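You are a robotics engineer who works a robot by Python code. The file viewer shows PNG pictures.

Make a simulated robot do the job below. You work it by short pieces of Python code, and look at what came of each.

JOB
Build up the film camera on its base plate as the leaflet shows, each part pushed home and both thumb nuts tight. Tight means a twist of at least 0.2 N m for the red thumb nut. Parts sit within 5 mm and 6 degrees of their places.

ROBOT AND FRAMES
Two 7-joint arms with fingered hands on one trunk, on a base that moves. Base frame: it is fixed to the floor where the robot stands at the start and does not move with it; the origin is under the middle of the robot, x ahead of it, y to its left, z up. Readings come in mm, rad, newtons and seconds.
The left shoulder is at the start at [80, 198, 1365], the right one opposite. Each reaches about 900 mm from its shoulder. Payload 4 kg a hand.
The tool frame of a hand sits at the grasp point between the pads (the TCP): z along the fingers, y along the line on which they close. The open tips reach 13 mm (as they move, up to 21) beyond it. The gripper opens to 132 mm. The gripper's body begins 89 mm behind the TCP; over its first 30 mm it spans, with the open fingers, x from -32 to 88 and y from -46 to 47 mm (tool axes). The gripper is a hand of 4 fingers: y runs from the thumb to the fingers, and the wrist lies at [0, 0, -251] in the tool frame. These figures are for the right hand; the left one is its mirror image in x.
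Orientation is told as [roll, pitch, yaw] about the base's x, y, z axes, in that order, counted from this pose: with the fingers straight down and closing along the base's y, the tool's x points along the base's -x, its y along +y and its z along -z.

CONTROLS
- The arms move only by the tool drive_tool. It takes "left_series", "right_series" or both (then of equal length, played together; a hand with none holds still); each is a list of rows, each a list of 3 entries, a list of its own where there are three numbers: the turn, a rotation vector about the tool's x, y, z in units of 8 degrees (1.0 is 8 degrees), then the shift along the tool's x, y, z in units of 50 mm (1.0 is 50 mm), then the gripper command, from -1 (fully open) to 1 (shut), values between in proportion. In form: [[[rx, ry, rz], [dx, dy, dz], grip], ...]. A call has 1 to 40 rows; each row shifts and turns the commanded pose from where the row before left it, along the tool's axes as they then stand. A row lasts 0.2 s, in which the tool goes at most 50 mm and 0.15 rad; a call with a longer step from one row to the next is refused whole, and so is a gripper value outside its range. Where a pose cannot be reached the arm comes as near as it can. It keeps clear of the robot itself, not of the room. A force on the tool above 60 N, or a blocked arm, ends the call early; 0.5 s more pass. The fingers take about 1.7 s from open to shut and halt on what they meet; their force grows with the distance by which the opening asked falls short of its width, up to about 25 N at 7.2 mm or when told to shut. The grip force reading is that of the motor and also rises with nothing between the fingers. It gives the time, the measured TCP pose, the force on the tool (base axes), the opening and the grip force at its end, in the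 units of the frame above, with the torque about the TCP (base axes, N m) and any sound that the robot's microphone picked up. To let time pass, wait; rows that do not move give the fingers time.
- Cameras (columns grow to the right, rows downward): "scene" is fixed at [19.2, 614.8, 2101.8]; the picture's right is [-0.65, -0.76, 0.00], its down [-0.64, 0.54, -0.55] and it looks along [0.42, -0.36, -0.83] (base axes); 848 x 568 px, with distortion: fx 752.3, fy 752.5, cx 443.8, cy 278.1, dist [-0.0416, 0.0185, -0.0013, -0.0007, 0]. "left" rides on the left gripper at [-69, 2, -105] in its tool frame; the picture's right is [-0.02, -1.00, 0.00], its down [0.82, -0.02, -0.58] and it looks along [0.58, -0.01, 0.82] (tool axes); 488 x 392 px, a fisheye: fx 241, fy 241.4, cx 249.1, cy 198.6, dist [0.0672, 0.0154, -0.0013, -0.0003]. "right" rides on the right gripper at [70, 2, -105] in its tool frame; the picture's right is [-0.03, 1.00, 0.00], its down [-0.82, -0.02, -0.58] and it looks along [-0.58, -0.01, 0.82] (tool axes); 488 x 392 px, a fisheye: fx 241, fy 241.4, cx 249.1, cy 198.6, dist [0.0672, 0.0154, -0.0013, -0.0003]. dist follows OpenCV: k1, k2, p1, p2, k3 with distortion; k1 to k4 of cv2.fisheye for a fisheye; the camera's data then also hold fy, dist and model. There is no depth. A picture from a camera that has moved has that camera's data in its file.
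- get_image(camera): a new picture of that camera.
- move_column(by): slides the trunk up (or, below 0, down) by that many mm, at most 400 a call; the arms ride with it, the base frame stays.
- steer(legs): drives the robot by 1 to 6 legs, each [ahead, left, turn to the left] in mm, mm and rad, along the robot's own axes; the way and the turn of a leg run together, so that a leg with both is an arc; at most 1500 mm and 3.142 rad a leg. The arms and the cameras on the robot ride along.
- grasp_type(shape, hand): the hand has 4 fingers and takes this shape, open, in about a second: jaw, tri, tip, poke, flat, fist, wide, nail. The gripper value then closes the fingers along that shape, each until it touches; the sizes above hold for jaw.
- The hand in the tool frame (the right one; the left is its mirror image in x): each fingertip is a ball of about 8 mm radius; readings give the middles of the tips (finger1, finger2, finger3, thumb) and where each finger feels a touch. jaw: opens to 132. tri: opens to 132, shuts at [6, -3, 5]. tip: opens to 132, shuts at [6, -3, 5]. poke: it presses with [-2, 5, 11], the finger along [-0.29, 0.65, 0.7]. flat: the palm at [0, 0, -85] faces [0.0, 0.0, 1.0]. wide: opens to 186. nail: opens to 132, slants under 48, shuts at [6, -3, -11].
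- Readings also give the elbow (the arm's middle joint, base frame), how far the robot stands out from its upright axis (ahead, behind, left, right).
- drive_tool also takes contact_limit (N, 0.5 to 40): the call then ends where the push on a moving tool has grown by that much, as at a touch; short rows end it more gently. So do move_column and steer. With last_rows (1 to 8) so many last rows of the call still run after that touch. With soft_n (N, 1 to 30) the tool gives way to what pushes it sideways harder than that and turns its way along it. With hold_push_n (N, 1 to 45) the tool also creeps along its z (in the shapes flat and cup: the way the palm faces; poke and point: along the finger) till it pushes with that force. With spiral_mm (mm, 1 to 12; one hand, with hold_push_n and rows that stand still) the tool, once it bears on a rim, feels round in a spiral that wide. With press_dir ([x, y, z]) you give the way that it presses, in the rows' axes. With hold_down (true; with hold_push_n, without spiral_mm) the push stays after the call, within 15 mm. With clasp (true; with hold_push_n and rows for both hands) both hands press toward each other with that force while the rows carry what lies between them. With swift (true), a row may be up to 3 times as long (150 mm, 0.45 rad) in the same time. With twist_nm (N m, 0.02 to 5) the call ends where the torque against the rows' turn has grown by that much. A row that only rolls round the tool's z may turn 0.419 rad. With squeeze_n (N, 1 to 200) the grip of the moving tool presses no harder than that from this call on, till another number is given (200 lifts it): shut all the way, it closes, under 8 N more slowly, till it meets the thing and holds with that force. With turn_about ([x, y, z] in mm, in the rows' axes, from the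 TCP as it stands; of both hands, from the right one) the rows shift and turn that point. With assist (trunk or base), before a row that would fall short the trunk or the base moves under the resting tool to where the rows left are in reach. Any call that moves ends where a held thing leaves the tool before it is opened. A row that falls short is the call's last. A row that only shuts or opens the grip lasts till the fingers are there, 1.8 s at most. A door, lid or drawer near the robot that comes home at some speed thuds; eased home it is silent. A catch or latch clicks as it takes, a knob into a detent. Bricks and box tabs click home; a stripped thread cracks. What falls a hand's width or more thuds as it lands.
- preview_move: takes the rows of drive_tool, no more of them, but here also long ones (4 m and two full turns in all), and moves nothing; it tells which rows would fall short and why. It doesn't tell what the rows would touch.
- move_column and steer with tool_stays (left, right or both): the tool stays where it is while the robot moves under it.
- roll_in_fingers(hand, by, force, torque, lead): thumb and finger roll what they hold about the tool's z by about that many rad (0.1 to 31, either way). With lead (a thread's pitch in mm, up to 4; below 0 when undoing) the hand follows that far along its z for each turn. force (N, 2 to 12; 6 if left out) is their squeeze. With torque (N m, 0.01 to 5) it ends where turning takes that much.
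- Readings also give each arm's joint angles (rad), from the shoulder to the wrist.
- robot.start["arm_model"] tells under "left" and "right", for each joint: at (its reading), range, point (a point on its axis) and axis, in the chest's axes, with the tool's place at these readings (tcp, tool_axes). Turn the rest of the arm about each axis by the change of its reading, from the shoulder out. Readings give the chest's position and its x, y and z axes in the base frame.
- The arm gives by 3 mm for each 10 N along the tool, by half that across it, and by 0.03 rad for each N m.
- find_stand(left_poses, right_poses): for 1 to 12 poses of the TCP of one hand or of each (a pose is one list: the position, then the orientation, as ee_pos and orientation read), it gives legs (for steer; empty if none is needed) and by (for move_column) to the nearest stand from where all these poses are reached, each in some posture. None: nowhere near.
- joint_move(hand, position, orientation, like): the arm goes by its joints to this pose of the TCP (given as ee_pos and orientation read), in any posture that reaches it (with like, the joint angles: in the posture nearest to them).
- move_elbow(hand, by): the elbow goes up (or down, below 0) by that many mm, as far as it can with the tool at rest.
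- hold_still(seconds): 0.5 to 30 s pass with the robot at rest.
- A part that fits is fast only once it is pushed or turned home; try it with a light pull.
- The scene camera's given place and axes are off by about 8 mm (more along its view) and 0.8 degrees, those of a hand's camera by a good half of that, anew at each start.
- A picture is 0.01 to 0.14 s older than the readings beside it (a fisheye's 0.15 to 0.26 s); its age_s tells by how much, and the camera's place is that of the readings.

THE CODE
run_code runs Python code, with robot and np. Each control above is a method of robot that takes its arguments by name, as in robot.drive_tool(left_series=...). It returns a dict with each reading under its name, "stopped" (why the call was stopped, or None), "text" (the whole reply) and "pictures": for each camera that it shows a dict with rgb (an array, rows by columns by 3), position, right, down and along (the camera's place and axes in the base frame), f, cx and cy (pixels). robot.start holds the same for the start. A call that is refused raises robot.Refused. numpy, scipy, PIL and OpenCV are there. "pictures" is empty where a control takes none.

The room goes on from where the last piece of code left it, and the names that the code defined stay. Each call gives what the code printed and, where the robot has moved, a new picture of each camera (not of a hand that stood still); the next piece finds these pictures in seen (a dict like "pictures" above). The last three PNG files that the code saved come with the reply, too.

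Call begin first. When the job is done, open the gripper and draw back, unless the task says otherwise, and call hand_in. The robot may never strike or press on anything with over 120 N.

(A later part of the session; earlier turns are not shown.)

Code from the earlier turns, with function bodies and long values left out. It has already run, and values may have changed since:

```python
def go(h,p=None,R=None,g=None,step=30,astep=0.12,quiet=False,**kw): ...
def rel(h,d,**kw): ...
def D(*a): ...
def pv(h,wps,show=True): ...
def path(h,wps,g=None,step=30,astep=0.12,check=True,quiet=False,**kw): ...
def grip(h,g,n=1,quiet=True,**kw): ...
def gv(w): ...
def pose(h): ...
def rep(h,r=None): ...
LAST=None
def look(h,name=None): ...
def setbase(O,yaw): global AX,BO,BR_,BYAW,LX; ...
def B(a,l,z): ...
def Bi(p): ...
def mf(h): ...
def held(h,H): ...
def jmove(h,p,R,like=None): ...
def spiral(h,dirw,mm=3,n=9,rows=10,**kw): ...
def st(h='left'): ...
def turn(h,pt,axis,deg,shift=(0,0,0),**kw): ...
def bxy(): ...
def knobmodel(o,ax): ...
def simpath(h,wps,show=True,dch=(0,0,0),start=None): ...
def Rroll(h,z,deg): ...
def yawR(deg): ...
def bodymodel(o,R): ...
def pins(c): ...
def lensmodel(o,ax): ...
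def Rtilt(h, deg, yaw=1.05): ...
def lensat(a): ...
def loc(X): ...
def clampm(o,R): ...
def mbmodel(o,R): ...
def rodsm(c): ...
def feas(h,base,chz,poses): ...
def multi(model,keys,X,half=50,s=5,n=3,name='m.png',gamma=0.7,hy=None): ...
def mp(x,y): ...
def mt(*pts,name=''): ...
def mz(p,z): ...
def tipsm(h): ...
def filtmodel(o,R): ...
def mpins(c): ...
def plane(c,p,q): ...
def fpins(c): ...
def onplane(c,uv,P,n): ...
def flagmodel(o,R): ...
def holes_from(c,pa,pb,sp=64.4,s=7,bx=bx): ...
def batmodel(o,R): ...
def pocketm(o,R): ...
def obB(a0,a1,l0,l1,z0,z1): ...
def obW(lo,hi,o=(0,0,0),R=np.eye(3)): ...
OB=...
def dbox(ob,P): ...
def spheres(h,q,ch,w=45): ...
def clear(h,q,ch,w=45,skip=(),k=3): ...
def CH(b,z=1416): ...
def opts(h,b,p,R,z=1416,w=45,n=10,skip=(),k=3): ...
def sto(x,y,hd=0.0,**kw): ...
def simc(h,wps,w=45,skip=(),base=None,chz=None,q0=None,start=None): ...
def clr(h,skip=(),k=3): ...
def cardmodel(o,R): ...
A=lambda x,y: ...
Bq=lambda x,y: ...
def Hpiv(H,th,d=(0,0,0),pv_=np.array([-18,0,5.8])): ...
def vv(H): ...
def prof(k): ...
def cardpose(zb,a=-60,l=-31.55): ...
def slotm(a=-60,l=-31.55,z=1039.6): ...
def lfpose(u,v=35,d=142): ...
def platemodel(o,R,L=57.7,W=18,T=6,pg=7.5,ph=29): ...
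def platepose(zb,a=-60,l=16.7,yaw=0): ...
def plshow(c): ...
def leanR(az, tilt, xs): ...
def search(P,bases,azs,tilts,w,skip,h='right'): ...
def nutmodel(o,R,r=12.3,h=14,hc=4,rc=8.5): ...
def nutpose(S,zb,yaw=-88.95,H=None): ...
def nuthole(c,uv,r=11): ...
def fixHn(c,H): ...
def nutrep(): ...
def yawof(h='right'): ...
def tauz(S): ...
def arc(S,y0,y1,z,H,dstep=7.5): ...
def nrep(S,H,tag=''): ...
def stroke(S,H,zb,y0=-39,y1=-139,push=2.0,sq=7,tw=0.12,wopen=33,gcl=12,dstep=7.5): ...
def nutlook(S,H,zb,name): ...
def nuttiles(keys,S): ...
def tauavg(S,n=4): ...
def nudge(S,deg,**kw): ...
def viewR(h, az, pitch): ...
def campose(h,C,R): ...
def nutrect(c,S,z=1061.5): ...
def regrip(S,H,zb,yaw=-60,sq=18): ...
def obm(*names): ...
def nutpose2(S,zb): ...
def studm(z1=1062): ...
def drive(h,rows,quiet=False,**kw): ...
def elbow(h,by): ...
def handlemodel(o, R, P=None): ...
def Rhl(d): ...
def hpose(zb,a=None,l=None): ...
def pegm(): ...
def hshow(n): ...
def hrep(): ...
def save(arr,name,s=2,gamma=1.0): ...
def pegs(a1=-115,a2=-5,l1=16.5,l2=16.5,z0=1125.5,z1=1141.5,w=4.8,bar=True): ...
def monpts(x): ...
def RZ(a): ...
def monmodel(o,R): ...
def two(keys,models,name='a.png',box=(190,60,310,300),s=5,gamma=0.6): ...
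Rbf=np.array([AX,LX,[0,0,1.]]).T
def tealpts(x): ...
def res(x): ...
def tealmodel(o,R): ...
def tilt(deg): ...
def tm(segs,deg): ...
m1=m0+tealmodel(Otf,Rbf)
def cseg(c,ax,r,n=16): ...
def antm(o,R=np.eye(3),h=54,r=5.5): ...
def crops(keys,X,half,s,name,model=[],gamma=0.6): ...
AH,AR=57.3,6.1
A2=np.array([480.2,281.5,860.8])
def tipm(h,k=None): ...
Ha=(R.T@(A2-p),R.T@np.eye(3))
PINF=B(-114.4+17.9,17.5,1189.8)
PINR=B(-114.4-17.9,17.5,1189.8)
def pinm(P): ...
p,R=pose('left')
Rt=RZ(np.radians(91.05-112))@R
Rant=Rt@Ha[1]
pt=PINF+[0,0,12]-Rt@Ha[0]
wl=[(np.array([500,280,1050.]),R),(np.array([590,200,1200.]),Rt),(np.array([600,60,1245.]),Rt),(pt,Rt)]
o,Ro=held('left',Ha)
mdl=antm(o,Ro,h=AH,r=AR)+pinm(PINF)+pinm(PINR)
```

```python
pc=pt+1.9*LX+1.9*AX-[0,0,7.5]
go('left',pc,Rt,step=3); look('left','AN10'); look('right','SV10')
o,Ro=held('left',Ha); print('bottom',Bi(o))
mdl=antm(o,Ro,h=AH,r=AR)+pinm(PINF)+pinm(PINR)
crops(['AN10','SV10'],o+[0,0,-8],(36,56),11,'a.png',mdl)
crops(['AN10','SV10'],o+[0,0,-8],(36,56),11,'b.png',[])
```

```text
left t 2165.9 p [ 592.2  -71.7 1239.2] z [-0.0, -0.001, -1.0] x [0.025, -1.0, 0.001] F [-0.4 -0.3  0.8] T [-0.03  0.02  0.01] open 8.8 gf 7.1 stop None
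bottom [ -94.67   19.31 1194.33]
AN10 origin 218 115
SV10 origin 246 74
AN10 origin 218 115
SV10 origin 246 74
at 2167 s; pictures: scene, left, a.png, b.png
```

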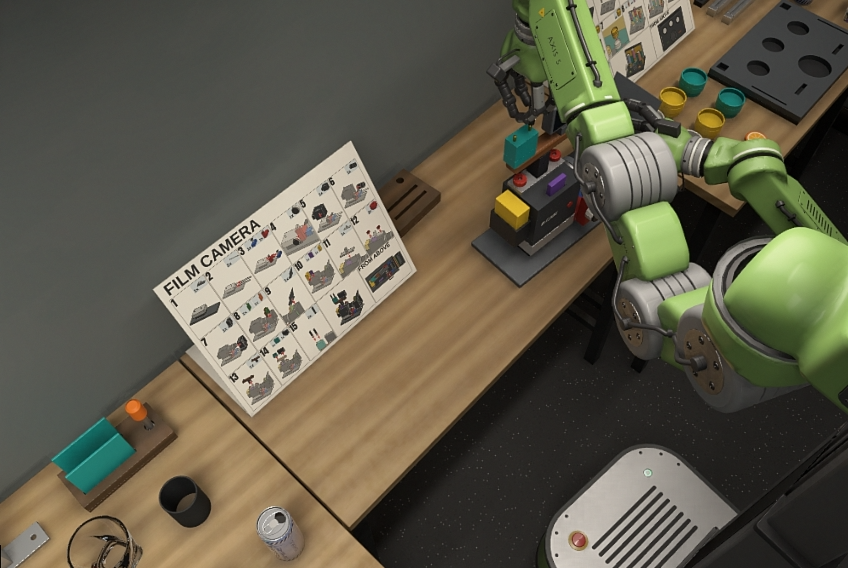

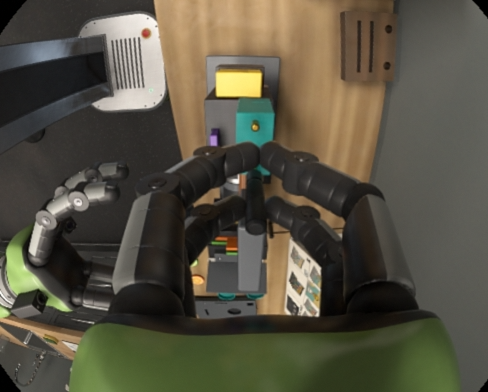

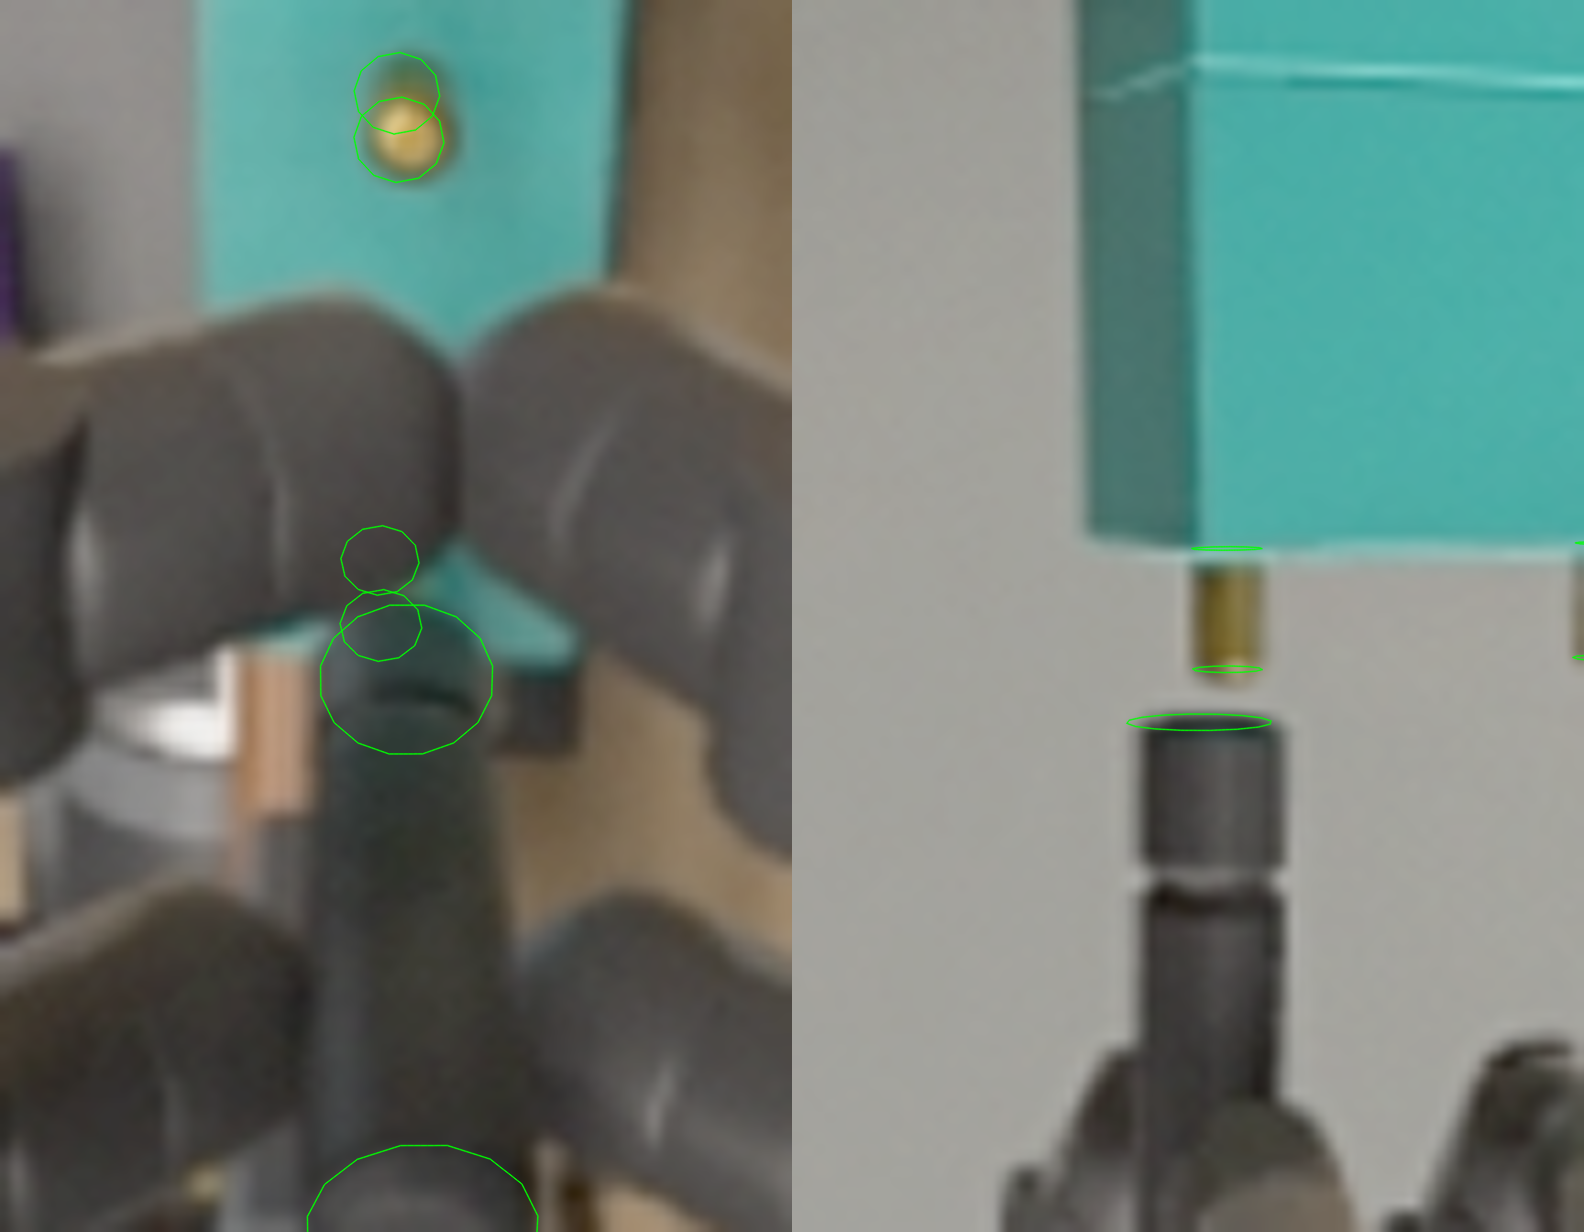

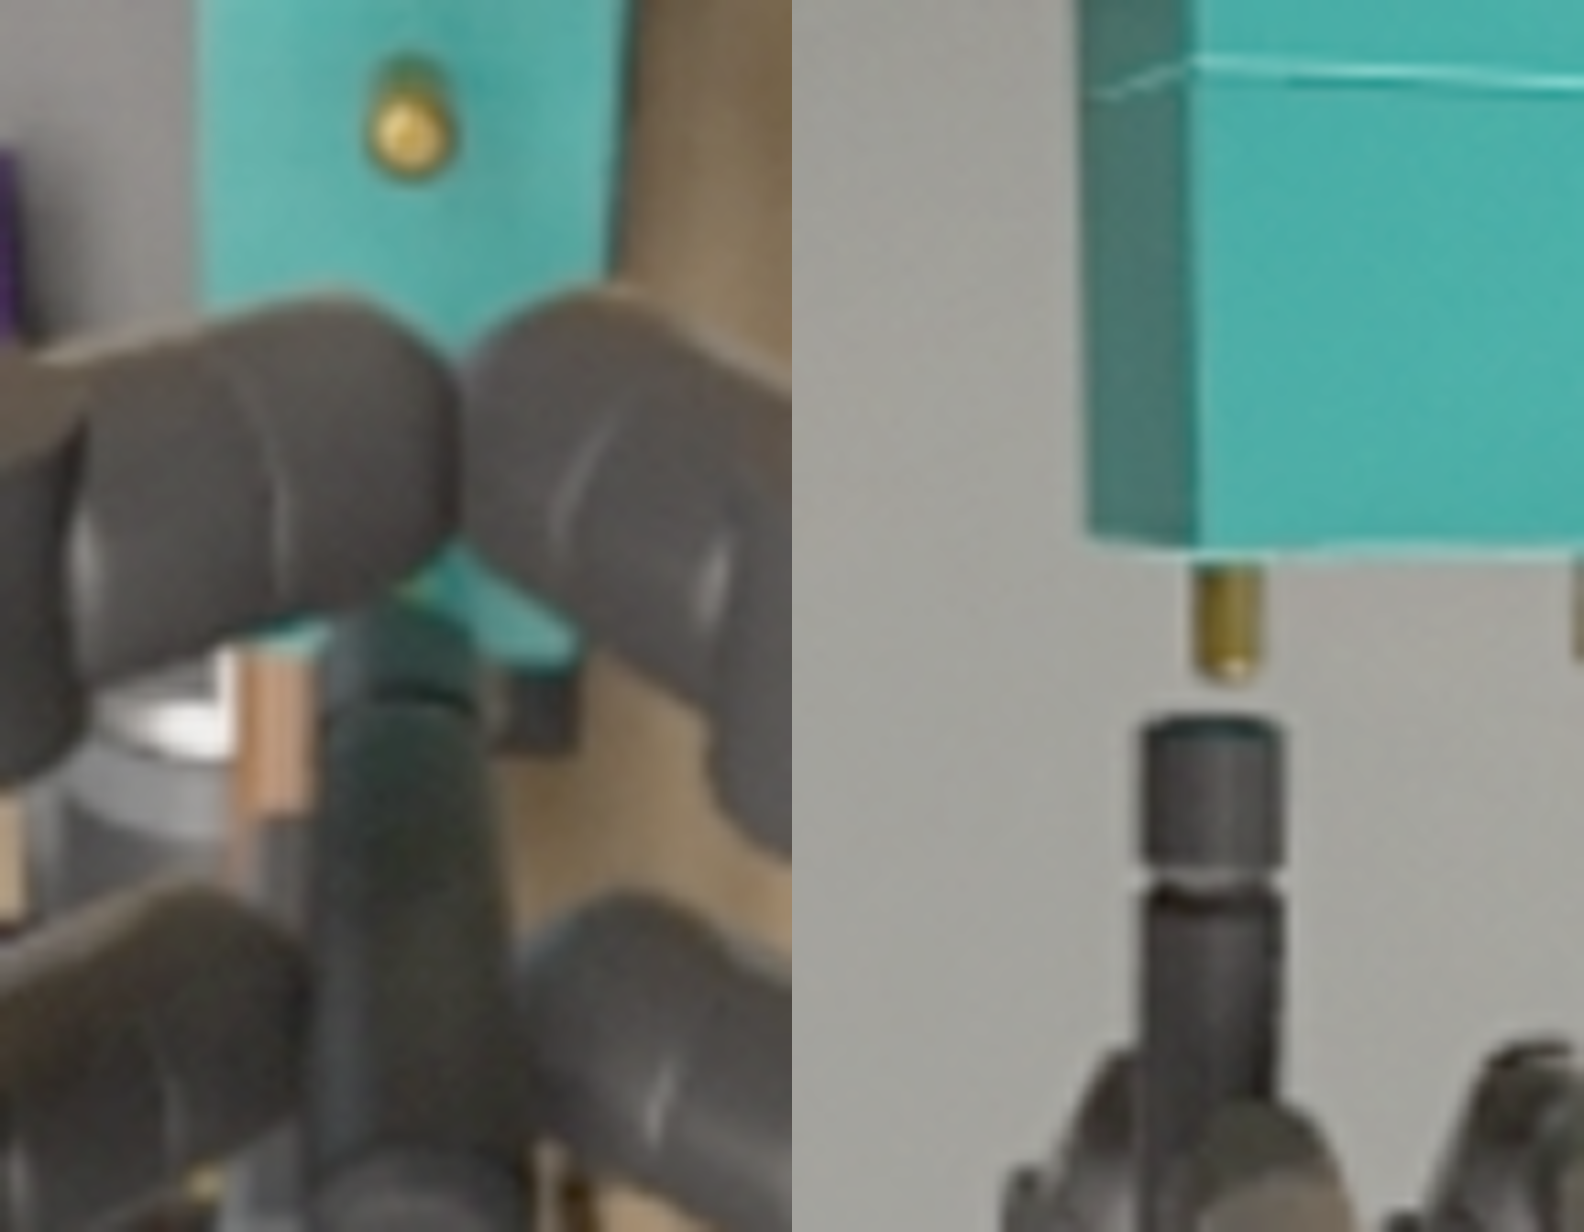

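```python
pc=pc-0.6*LX-1.0*AX-[0,0,1]
go('left',pc,Rt,step=3); look('left','AN11'); look('right','SV11')
o,Ro=held('left',Ha); print('bottom',Bi(o))
mdl=antm(o,Ro,h=AH,r=AR)+pinm(PINF)+pinm(PINR)
crops(['AN11','SV11'],o+[0,0,-8],(36,56),11,'a.png',mdl)
```

```text
left t 2167.4 p [ 591.6  -70.7 1238. ] z [-0.0, -0.001, -1.0] x [0.025, -1.0, 0.001] F [-0.6  0.   0. ] T [ 0.04  0.01 -0.02] open 8.8 gf 6.5 stop None
bottom [ -95.74   18.95 1193.23]
AN11 origin 218 115
SV11 origin 248 73
at 2168 s; pictures: scene, a.png
```

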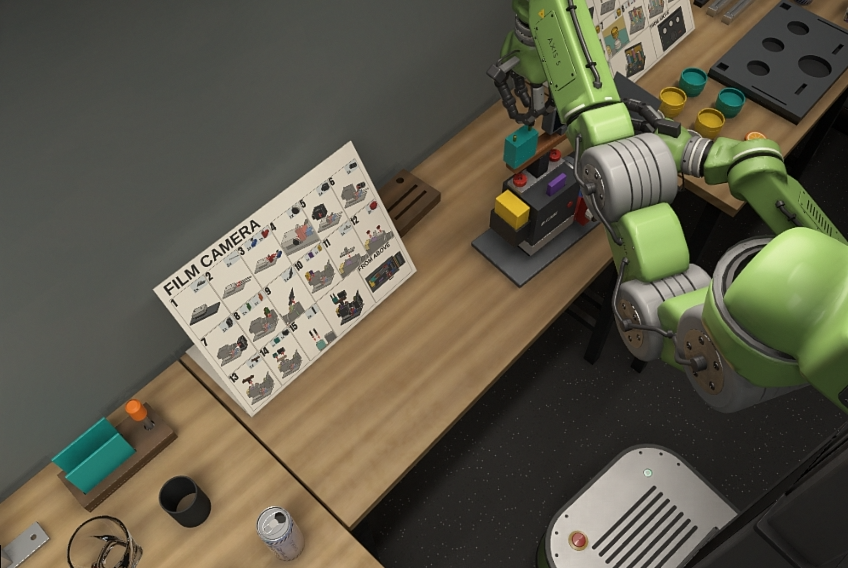

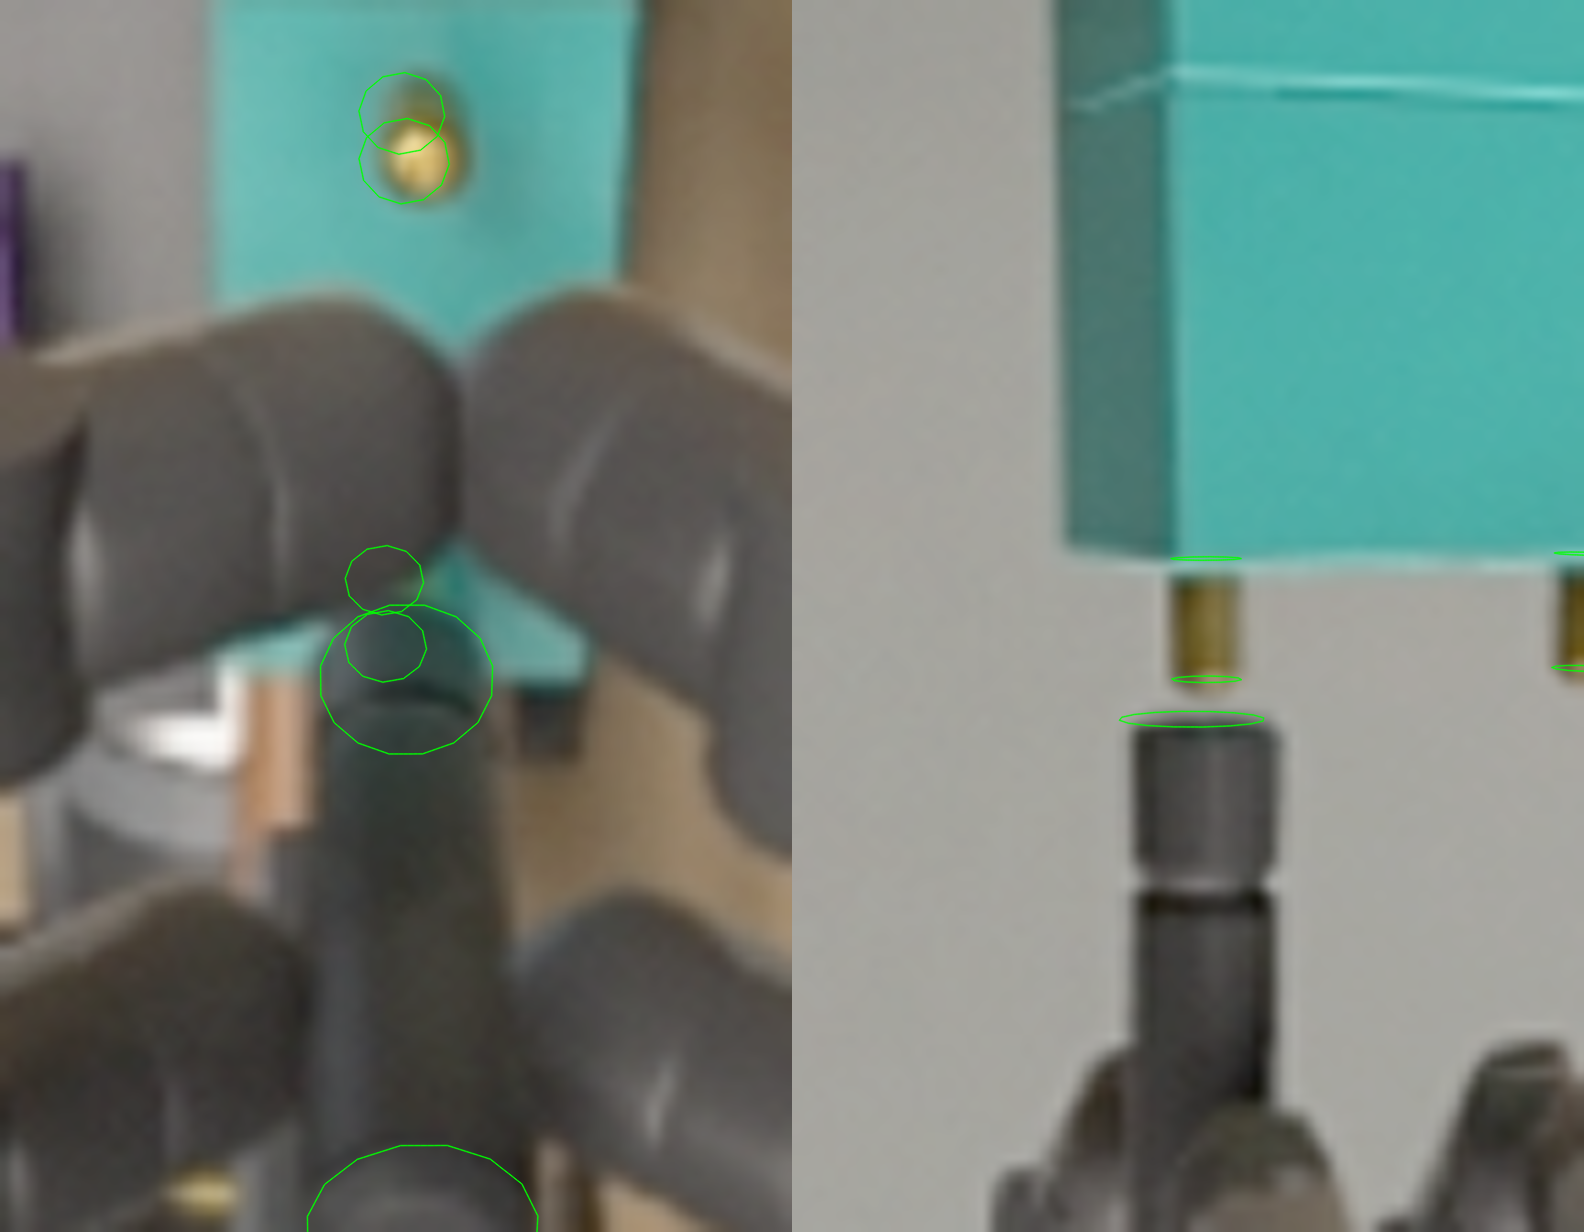

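```python
pe=pc-[0,0,7]
go('left',pe,Rt,step=1,contact_limit=2); mf('left'); look('left','AN12'); look('right','SV12')
o,Ro=held('left',Ha); print('bottom',Bi(o))
mdl=antm(o,Ro,h=AH,r=AR)+pinm(PINF)+pinm(PINR)
crops(['AN12','SV12'],o+[0,0,5],(36,56),8,'a.png',mdl)
```

```text
left t 2170.1 p [ 591.6  -70.5 1230.9] z [0.0, -0.001, -1.0] x [0.024, -1.0, 0.001] F [-1.7 -0.7 -0.2] T [0.   0.01 0.01] open 8.8 gf 6.7 stop None
meanF [ 0.13 -0.38 -0.43] T [ 0.01 -0.03  0.04] B [-114.5   18.4 1230.9]
bottom [ -95.85   18.61 1186.14]
AN12 origin 219 124
SV12 origin 248 80
at 2172 s; pictures: scene, left, a.png
```

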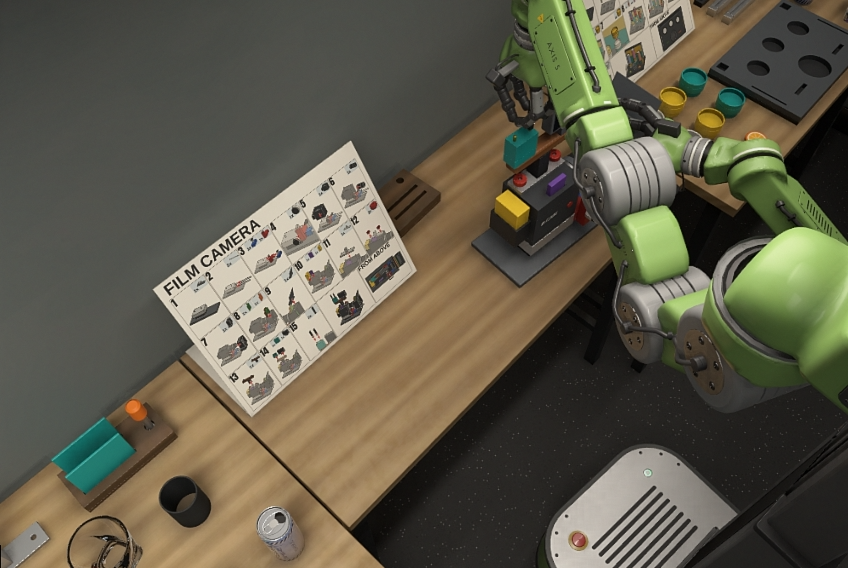

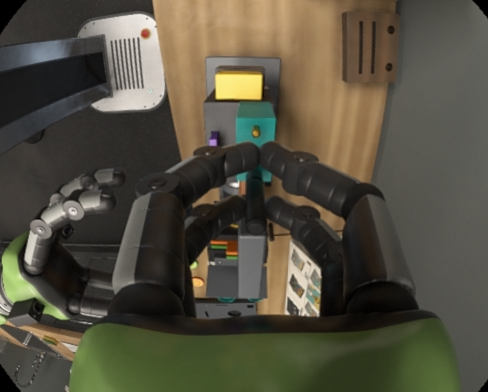

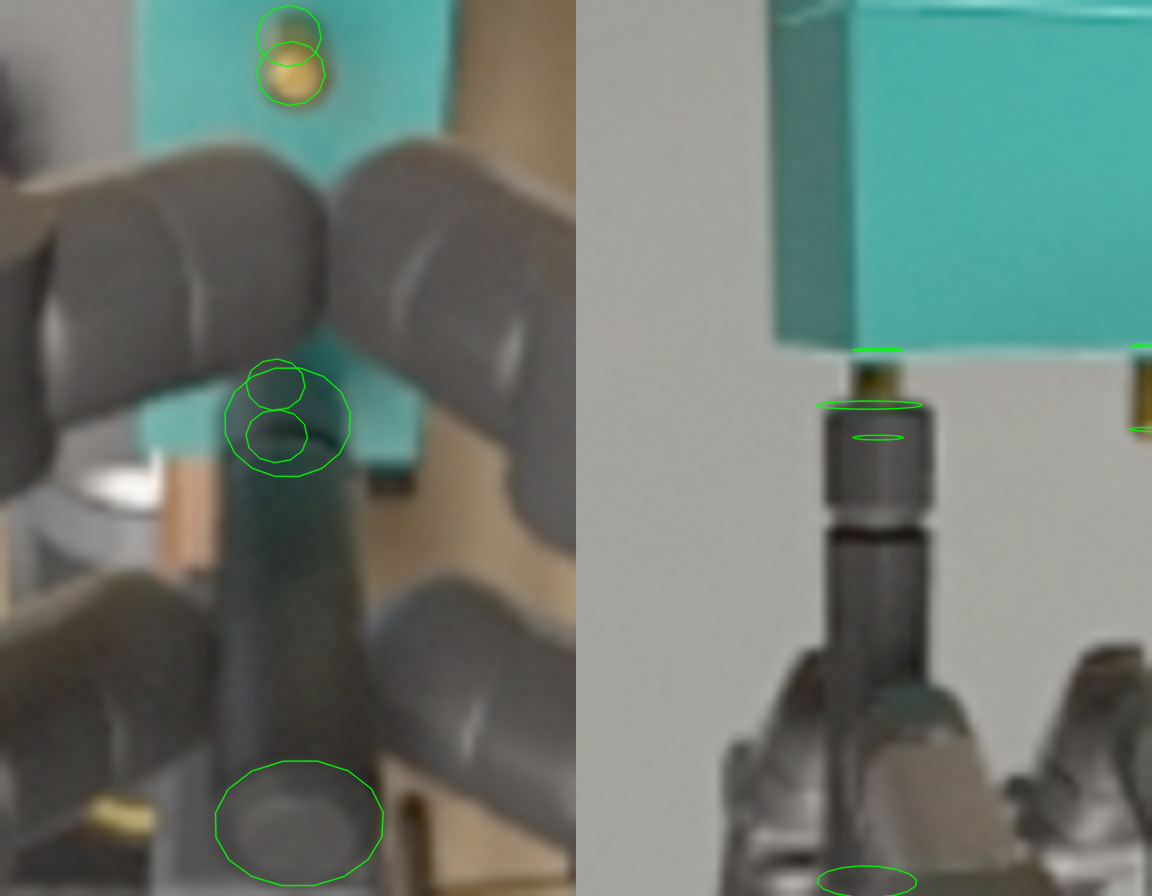

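```python
pe=pe-[0,0,5]
go('left',pe,Rt,step=1,contact_limit=2.5); f_=mf('left')
for i in range(5):
    if f_[2]>2.8: break
    pe=pe-[0,0,0.7]
    go('left',pe,Rt,step=0.7,quiet=True); f_=mf('left')
look('left','AN13'); look('right','SV13')
o,Ro=held('left',Ha); print('bottom',Bi(o))
mdl=antm(o,Ro,h=AH,r=AR)+pinm(PINF)+pinm(PINR)
crops(['AN13','SV13'],o+[0,0,15],(40,56),8,'a.png',mdl)
```

```text
left t 2173.0 p [ 591.6  -70.7 1225.9] z [-0.0, -0.001, -1.0] x [0.025, -1.0, 0.001] F [ 0.1 -0.3 -1. ] T [0.   0.01 0.03] open 8.8 gf 7.1 stop None
meanF [-0.54 -0.04 -0.06] T [-0.01 -0.03 -0.02] B [-114.2   18.4 1225.9]
meanF [-0.4   0.06  0.29] T [-0.03  0.01  0.  ] B [-114.3   18.1 1225.3]
meanF [-0.45  0.38  1.18] T [0.01 0.03 0.  ] B [-114.2   18.2 1224.7]
   >> heard: snap
meanF [-0.38  0.89  3.28] T [-0.03 -0.01 -0.05] B [-114.1   18.4 1224. ]
bottom [ -95.3    18.97 1179.35]
AN13 origin 215 131
SV13 origin 243 83
at 2178 s; pictures: scene, left, a.png
```

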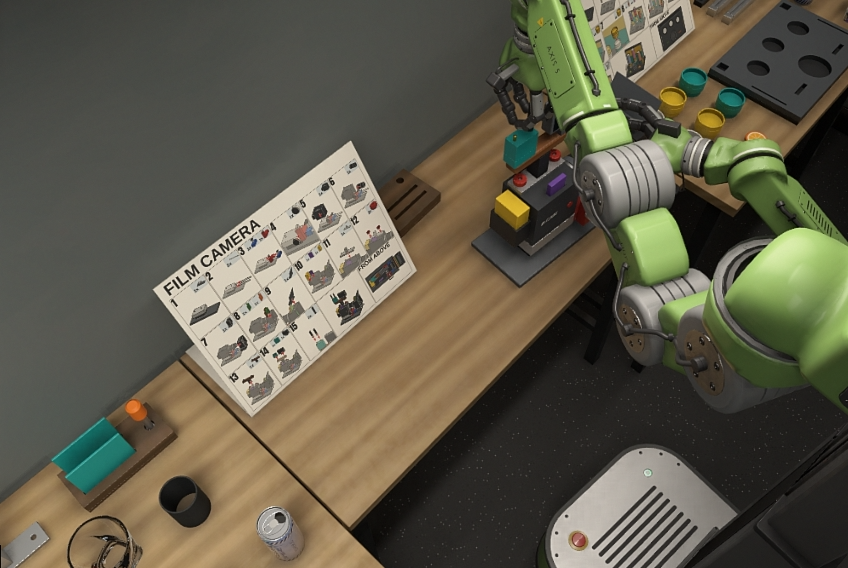

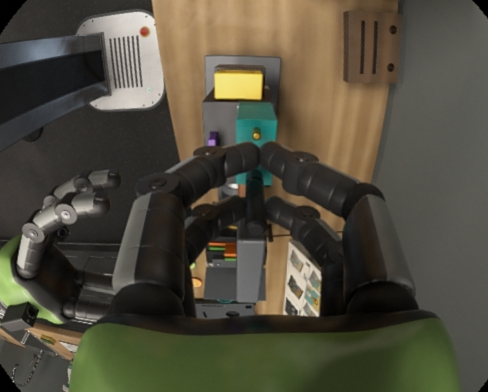

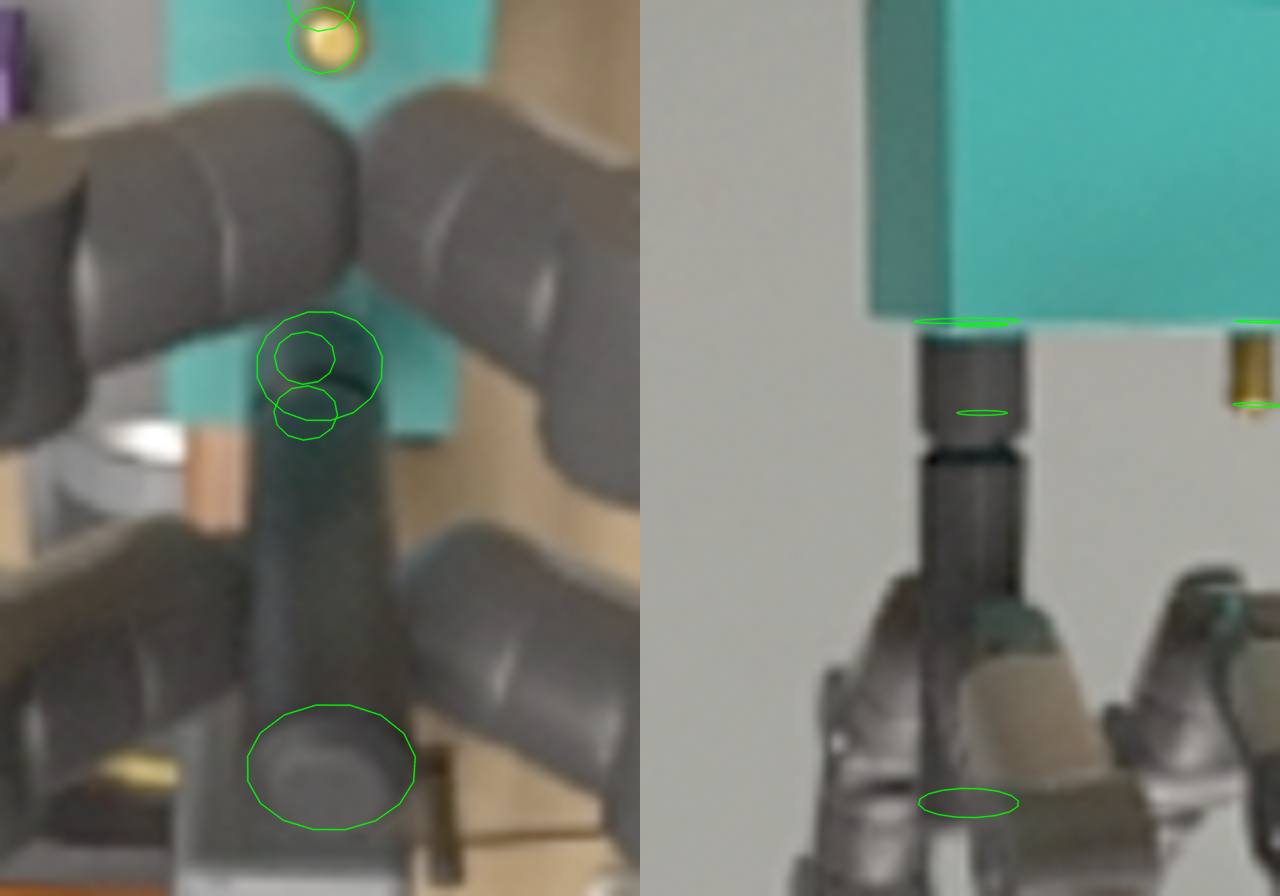

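```python
pe=pe+[0,0,0.8]
go('left',pe,Rt,step=1,quiet=True)
grip('left',gv(20),2); grip('left',gv(44),1)
go('left',pe+[0,0,18],Rt,step=6,contact_limit=2.5)
look('left','AN14'); look('right','SV14')
go('left',pe+[0,0,18]-70*AX,Rt,step=10,contact_limit=2.5); look('left','AN15'); look('right','SV15')
OB['antF']=(B(-96.5,17.5,0),Rbf,np.array([-7,-7,1180.]),np.array([7,7,1238.]))
mdl=m1+antm(PINF-[0,0,10],h=AH,r=AR)
two(['SV15'],[mdl],box=(100,10,380,210),s=6,gamma=0.7,name='b.png')
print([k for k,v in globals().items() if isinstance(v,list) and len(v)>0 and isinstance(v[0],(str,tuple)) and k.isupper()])
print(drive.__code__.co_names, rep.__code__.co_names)
```

```text
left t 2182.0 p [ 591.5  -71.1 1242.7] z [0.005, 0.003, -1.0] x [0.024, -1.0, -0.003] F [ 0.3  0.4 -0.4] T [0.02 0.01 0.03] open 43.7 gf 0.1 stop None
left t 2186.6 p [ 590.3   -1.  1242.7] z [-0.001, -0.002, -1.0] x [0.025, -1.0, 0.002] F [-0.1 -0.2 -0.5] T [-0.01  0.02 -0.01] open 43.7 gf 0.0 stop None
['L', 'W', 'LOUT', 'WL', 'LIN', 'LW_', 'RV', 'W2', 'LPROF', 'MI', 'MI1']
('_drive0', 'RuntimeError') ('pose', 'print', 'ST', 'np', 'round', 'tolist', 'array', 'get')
at 2188 s; pictures: scene, left, b.png
```

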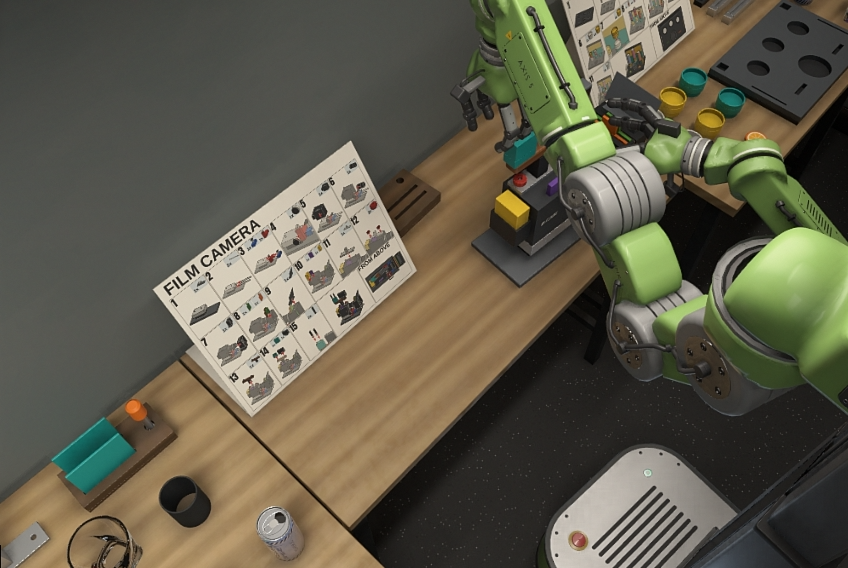

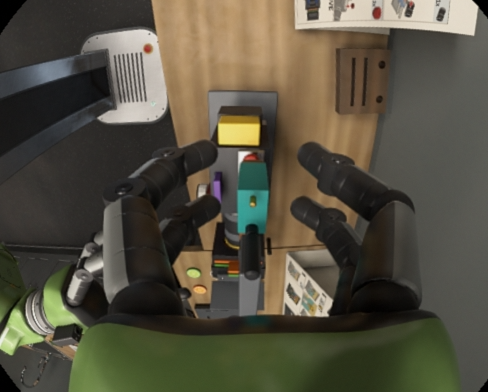

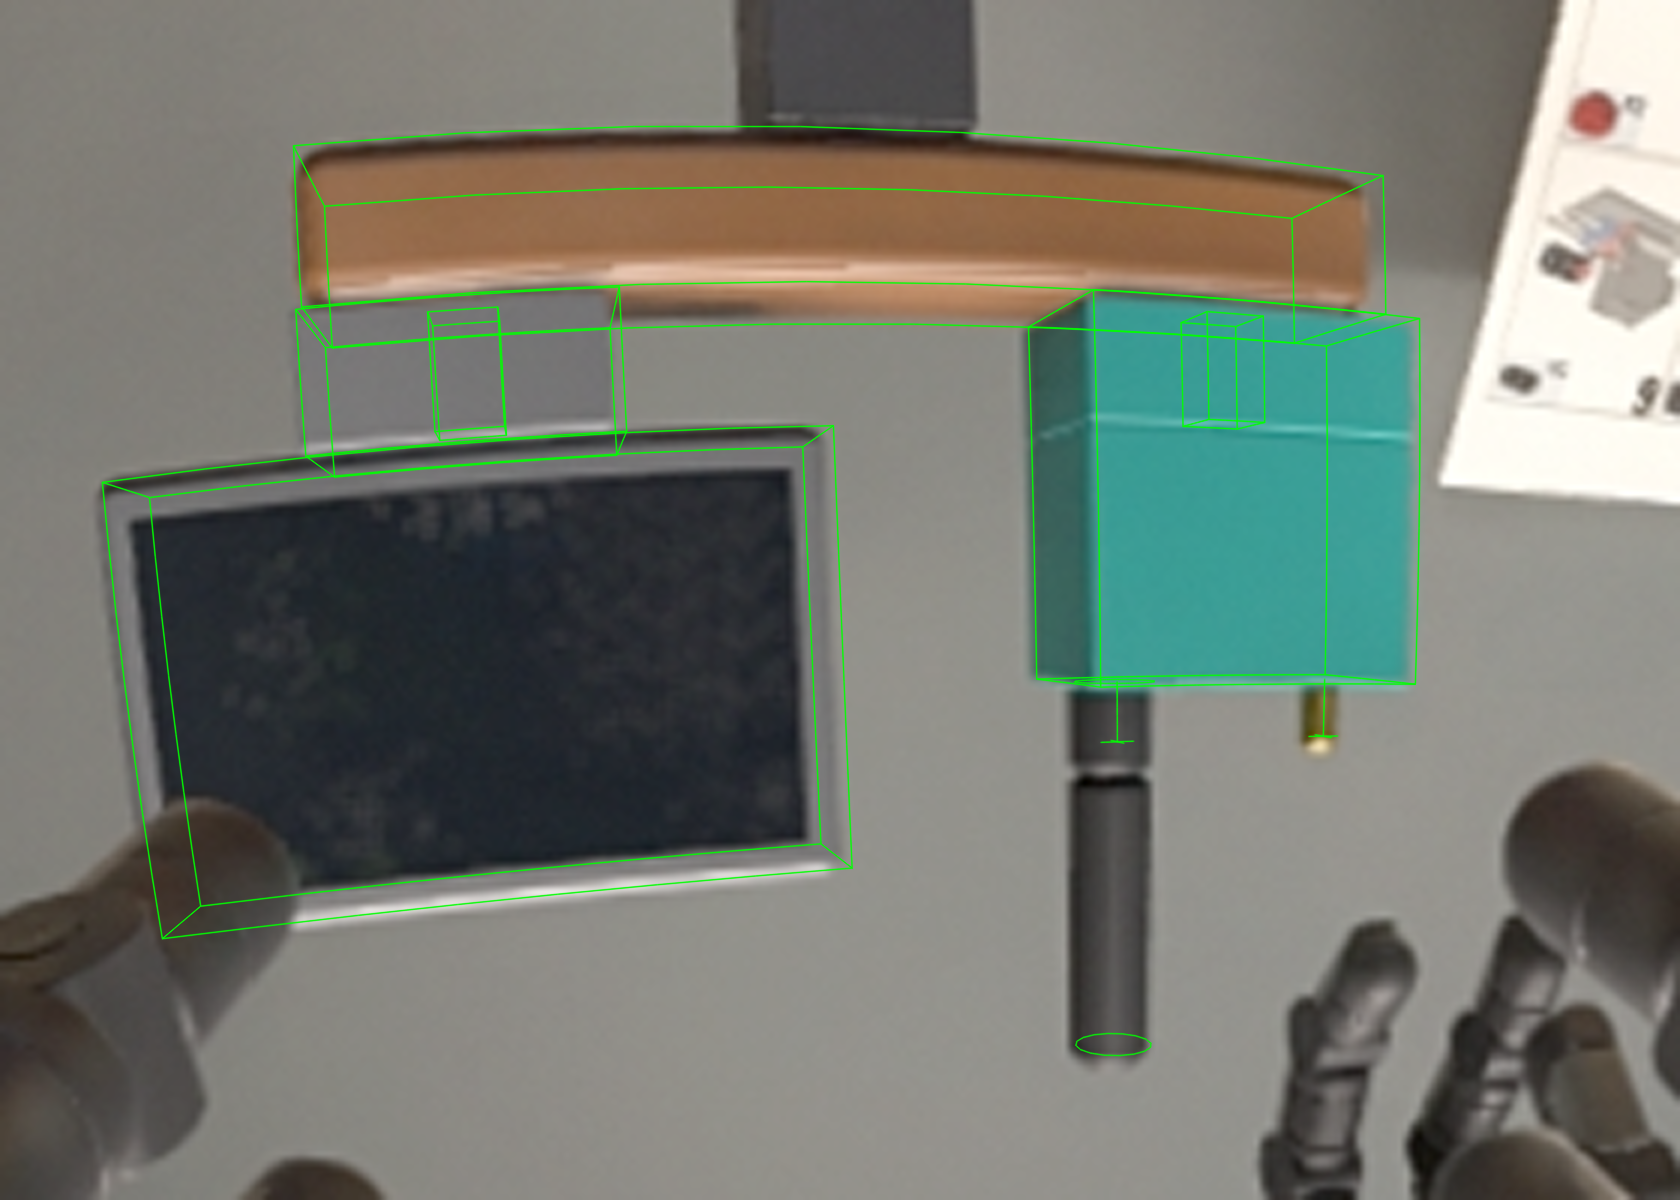

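```python
A1=np.array([658.5,-421.5,860.8])
for k in ['flag','mb','leaf2','cup1','cup2','cups','cup','ant1']:
    o_,R_,lo,hi=OB[k]; print(k,o_.round(0),R_[:,0].round(2),lo,hi)
import io,contextlib
for b in [(60,-200),(40,-250)]:
  for yaw in [-60,-20,20,60,90,117,150]:
    R_=D(0,0,yaw); p_=A1+[0,0,45.4]-R_@np.array([-18,0,0])
    print(b,yaw,end=' ')
    r=opts('right',b,p_,R_,z=1425,w=36,n=6,skip=('ant1',))
    print(r if r is not None else '')
```

```text
flag [ 575. -185.    0.] [ 0.02 -1.    0.  ] [ 143.  -58. 1047.] [ 186.   58. 1113.]
mb [ 575. -185.    0.] [ 0.02 -1.    0.  ] [ 98. -56. 916.] [ 170.   56. 1047.]
leaf2 [ 715. -460.  862.] [ 0.11 -0.99  0.01] [  0.   0. -20.] [425. 310.   0.]
cup1 [0. 0. 0.] [1. 0. 0.] [ 480.66 -572.5   860.  ] [ 546.66 -506.5   904.11]
cup2 [0. 0. 0.] [1. 0. 0.] [ 581.37 -562.94  860.  ] [ 647.37 -496.94  900.32]
cups [0. 0. 0.] [1. 0. 0.] [ 450. -800.  860.] [ 720. -565.  912.]
cup [0. 0. 0.] [1. 0. 0.] [530. 600. 860.] [610. 680. 960.]
ant1 [0. 0. 0.] [1. 0. 0.] [ 650. -430.  860.] [ 668. -414.  918.]
(60, -200) -60    right (60, -200) [ 0.02  0.28  0.71  0.55  0.6  -1.87  0.06] [(-33, 'mb', 'cam'), (-19, 'flag', 'cam'), (-17, 'flag', 'wrist')]
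   right (60, -200) [ 0.02  0.27  0.75  0.5   0.58 -1.85  0.05] [(-33, 'mb', 'cam'), (-19, 'flag', 'cam'), (-17, 'flag', 'wrist')]

(60, -200) -20    right (60, -200) [ 0.04  0.24  0.74  0.58  0.61 -1.89 -0.65] [(-10, 'flag', 'wrist'), (-1, 'mb', 'f+18'), (0, 'flag', 'palm')]
   right (60, -200) [ 0.04  0.23  0.75  0.57  0.6  -1.88 -0.65] [(-10, 'flag', 'wrist'), (-1, 'mb', 'f+18'), (0, 'flag', 'palm')]
   right (60, -200) [ 0.04  0.24  0.74  0.57  0.6  -1.89 -0.65] [(-10, 'flag', 'wrist'), (-1, 'mb', 'f+18'), (0, 'flag', 'palm')]

(60, -200) 20    right (60, -200) [ 0.06  0.25  0.68  0.64  0.62 -1.92 -1.36] [(3, 'flag', 'wrist'), (11, 'flag', 'fore'), (11, 'mb', 'f-18')]
   right (60, -200) [ 0.06  0.62 -0.21  1.31  0.73 -2.13 -1.25] [(3, 'flag', 'fore'), (3, 'flag', 'wrist'), (11, 'mb', 'f-18')]

(60, -200) 60    right (60, -200) [ 0.08  0.33  0.54  0.72  0.63 -1.94 -2.06] [(13, 'flag', 'wrist'), (16, 'flag', 'fore'), (22, 'flag', 'palm')]
   right (60, -200) [ 0.08  0.54  0.    1.14  0.71 -2.08 -1.99] [(9, 'flag', 'fore'), (13, 'flag', 'wrist'), (22, 'flag', 'palm')]

(60, -200) 90    right (60, -200) [ 0.08  0.42  0.39  0.8   0.64 -1.96 -2.58] [(14, 'flag', 'fore'), (18, 'flag', 'wrist'), (26, 'flag', 'palm')]
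   right (60, -200) [ 0.08  0.39  0.48  0.71  0.62 -1.93 -2.6 ] [(16, 'flag', 'fore'), (18, 'flag', 'wrist'), (26, 'flag', 'palm')]

(60, -200) 117    right (60, -200) none

(60, -200) 150    right (60, -200) none

(40, -250) -60    right (40, -250) [-0.08  0.42  0.6   0.47  0.57 -1.81  0.12] [(-33, 'mb', 'cam'), (-19, 'flag', 'cam'), (-17, 'flag', 'wrist')]
   right (40, -250) [-0.08  0.41  0.72  0.31  0.53 -1.74  0.09] [(-33, 'mb', 'cam'), (-19, 'flag', 'cam'), (-17, 'flag', 'wrist')]
   right (40, -250) [-0.08  0.62  0.02  1.    0.66 -2.    0.22] [(-33, 'mb', 'cam'), (-19, 'flag', 'cam'), (-17, 'flag', 'wrist')]

(40, -250) -20    right (40, -250) [-0.06  0.36  0.65  0.5   0.58 -1.83 -0.58] [(-10, 'flag', 'wrist'), (-1, 'mb', 'f+18'), (0, 'flag', 'palm')]
   right (40, -250) [-0.06  0.64 -0.1   1.13  0.69 -2.05 -0.47] [(-10, 'flag', 'wrist'), (-1, 'mb', 'f+18'), (0, 'flag', 'palm')]

(40, -250) 20    right (40, -250) [-0.04  0.37  0.61  0.55  0.59 -1.86 -1.29] [(3, 'flag', 'wrist'), (11, 'mb', 'f-18'), (12, 'flag', 'palm')]
   right (40, -250) [-0.04  0.52  0.16  0.97  0.67 -2.02 -1.21] [(3, 'flag', 'wrist'), (11, 'mb', 'f-18'), (12, 'flag', 'palm')]

(40, -250) 60    right (40, -250) [-0.02  0.44  0.49  0.62  0.6  -1.88 -2.  ] [(13, 'flag', 'wrist'), (22, 'flag', 'palm'), (26, 'flag', 'fore')]

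(40, -250) 90    right (40, -250) [-0.02  0.52  0.35  0.68  0.6  -1.88 -2.52] [(18, 'flag', 'wrist'), (26, 'flag', 'palm'), (28, 'flag', 'fore')]
   right (40, -250) [-0.02  0.48  0.53  0.48  0.56 -1.8  -2.56] [(18, 'flag', 'wrist'), (26, 'flag', 'palm'), (30, 'flag', 'fore')]
   right (40, -250) [-0.02  0.63  0.06  0.92  0.64 -1.96 -2.49] [(18, 'flag', 'wrist'), (26, 'flag', 'fore'), (26, 'flag', 'palm')]

(40, -250) 117    right (40, -250) none

(40, -250) 150    right (40, -250) [-0.03  0.62  0.59  0.13  0.47 -1.6   2.6 ] [(16, 'flag', 'wrist'), (25, 'flag', 'palm'), (28, 'flag', 'fore')]
at 2188 s; pictures: none, as the robot has not moved
```

```python
def LR(az,th,s=1):
    a=np.radians(az); t=np.radians(th)
    z=np.array([np.sin(t)*np.cos(a),np.sin(t)*np.sin(a),-np.cos(t)]); x=s*np.array([np.cos(t)*np.cos(a),np.cos(t)*np.sin(a),np.sin(t)])
    return np.array([x,np.cross(z,x),z]).T
for b in [(60,-200),(10,-160)]:
  for th in [15,20]:
    for az in [30,45,60,80]:
        R_=LR(az,th); p_=A1+[0,0,40]-R_@np.array([-18,0,5])
        print(th,az,end=' '); opts('right',b,p_,R_,z=1425,w=36,n=3,skip=('ant1',))
    R_=LR(91,th); p_=PINR+[0,0,12+40]-R_@np.array([-18,0,5])
    print('place',th,p_.round(0),end=' '); opts('right',b,p_,R_,z=1425,w=12,n=3)
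```

```text
15 30    right (60, -200) [ 0.1   0.18  0.59  0.88  0.68 -1.73  1.47] [(12, 'flag', 'wrist'), (12, 'mb', 'f+18'), (14, 'flag', 'palm')]
15 45    right (60, -200) [ 0.12  0.19  0.66  0.76  0.74 -1.74  1.19] [(6, 'mb', 'f+18'), (18, 'flag', 'palm'), (18, 'flag', 'wrist')]
15 60    right (60, -200) [ 0.13  0.23  0.69  0.65  0.79 -1.77  0.93] [(11, 'mb', 'f+18'), (21, 'flag', 'palm'), (23, 'flag', 'wrist')]
15 80    right (60, -200) [ 0.14  0.32  0.69  0.51  0.83 -1.82  0.59] [(10, 'flag', 'cam'), (12, 'mb', 'cam'), (21, 'mb', 'f+18tip')]
   right (60, -200) [ 0.14  0.72 -0.32  1.27  0.95 -2.04  0.74] [(10, 'flag', 'cam'), (12, 'mb', 'cam'), (21, 'mb', 'f+18tip')]
place 15 [ 590.  -37. 1251.]    right (60, -200) [-0.58  0.69  1.23  0.12  1.16 -2.43  1.58] [(22, 'antF', 'f-18tip'), (27, 'antF', 'f-18'), (43, 'teal', 'f-18tip')]
20 30    right (60, -200) [ 0.13  0.1   0.63  0.93  0.71 -1.65  1.41] [(10, 'mb', 'f+18'), (19, 'flag', 'palm'), (19, 'flag', 'wrist')]
20 45    right (60, -200) [ 0.16  0.13  0.7   0.78  0.8  -1.69  1.12] [(8, 'mb', 'f+18'), (25, 'flag', 'palm'), (29, 'flag', 'wrist')]
20 60    right (60, -200) [ 0.17  0.19  0.72  0.65  0.86 -1.74  0.86] [(15, 'mb', 'f+18'), (22, 'flag', 'cam'), (23, 'mb', 'f+18tip')]
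20 80    right (60, -200) [ 0.18  0.32  0.7   0.47  0.92 -1.81  0.53] [(8, 'flag', 'cam'), (16, 'mb', 'cam'), (22, 'mb', 'f+18tip')]
place 20 [ 590.  -37. 1253.]    right (60, -200) [-0.54  0.61  1.26  0.21  1.23 -2.41  1.57] [(22, 'antF', 'f-18tip'), (25, 'antF', 'f-18'), (43, 'teal', 'f-18tip')]
15 30    right (10, -160) [ 0.17  0.47  0.44  0.61  0.64 -1.58  1.33] [(12, 'flag', 'wrist'), (12, 'mb', 'f+18'), (14, 'flag', 'palm')]
   right (10, -160) [ 0.17  0.71 -0.16  1.07  0.69 -1.7   1.39] [(12, 'flag', 'fore'), (12, 'flag', 'wrist'), (12, 'mb', 'f+18')]
15 45    right (10, -160) [ 0.18  0.52  0.46  0.5   0.69 -1.59  1.04] [(6, 'mb', 'f+18'), (18, 'flag', 'palm'), (18, 'flag', 'wrist')]
15 60    right (10, -160) [ 0.19  0.61  0.43  0.39  0.73 -1.61  0.76] [(11, 'mb', 'f+18'), (21, 'flag', 'palm'), (23, 'flag', 'wrist')]
   right (10, -160) [ 0.19  0.7   0.09  0.74  0.78 -1.73  0.84] [(11, 'mb', 'f+18'), (21, 'flag', 'palm'), (23, 'flag', 'wrist')]
15 80    right (10, -160) [ 0.2   0.79  0.28  0.27  0.75 -1.62  0.4 ] [(10, 'flag', 'cam'), (12, 'mb', 'cam'), (21, 'mb', 'f+18tip')]
   right (10, -160) [ 0.2   0.8   0.32  0.17  0.73 -1.57  0.37] [(10, 'flag', 'cam'), (12, 'mb', 'cam'), (21, 'mb', 'f+18tip')]
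place 15 [ 590.  -37. 1251.]    right (10, -160) [-0.47  0.83  1.06  0.11  1.15 -2.39  1.45] [(22, 'antF', 'f-18tip'), (27, 'antF', 'f-18'), (43, 'teal', 'f-18tip')]
20 30    right (10, -160) [ 0.19  0.37  0.51  0.67  0.69 -1.54  1.27] [(10, 'mb', 'f+18'), (19, 'flag', 'palm'), (19, 'flag', 'wrist')]
   right (10, -160) [ 0.19  0.35  0.91  0.09  0.62 -1.29  1.13] [(10, 'mb', 'f+18'), (19, 'flag', 'palm'), (19, 'flag', 'wrist')]
20 45    right (10, -160) [ 0.22  0.44  0.52  0.52  0.76 -1.56  0.98] [(8, 'mb', 'f+18'), (25, 'flag', 'palm'), (29, 'flag', 'wrist')]
20 60    right (10, -160) [ 0.23  0.56  0.47  0.39  0.81 -1.59  0.7 ] [(15, 'mb', 'f+18'), (22, 'flag', 'cam'), (23, 'mb', 'f+18tip')]
20 80    right (10, -160) [ 0.23  0.83  0.24  0.24  0.84 -1.61  0.33] [(8, 'flag', 'cam'), (16, 'mb', 'cam'), (22, 'mb', 'f+18tip')]
place 20 [ 590.  -37. 1253.]    right (10, -160) [-0.44  0.76  1.14  0.11  1.2  -2.34  1.4 ] [(22, 'antF', 'f-18tip'), (25, 'antF', 'f-18'), (43, 'teal', 'f-18tip')]
at 2188 s; pictures: none, as the robot has not moved
```

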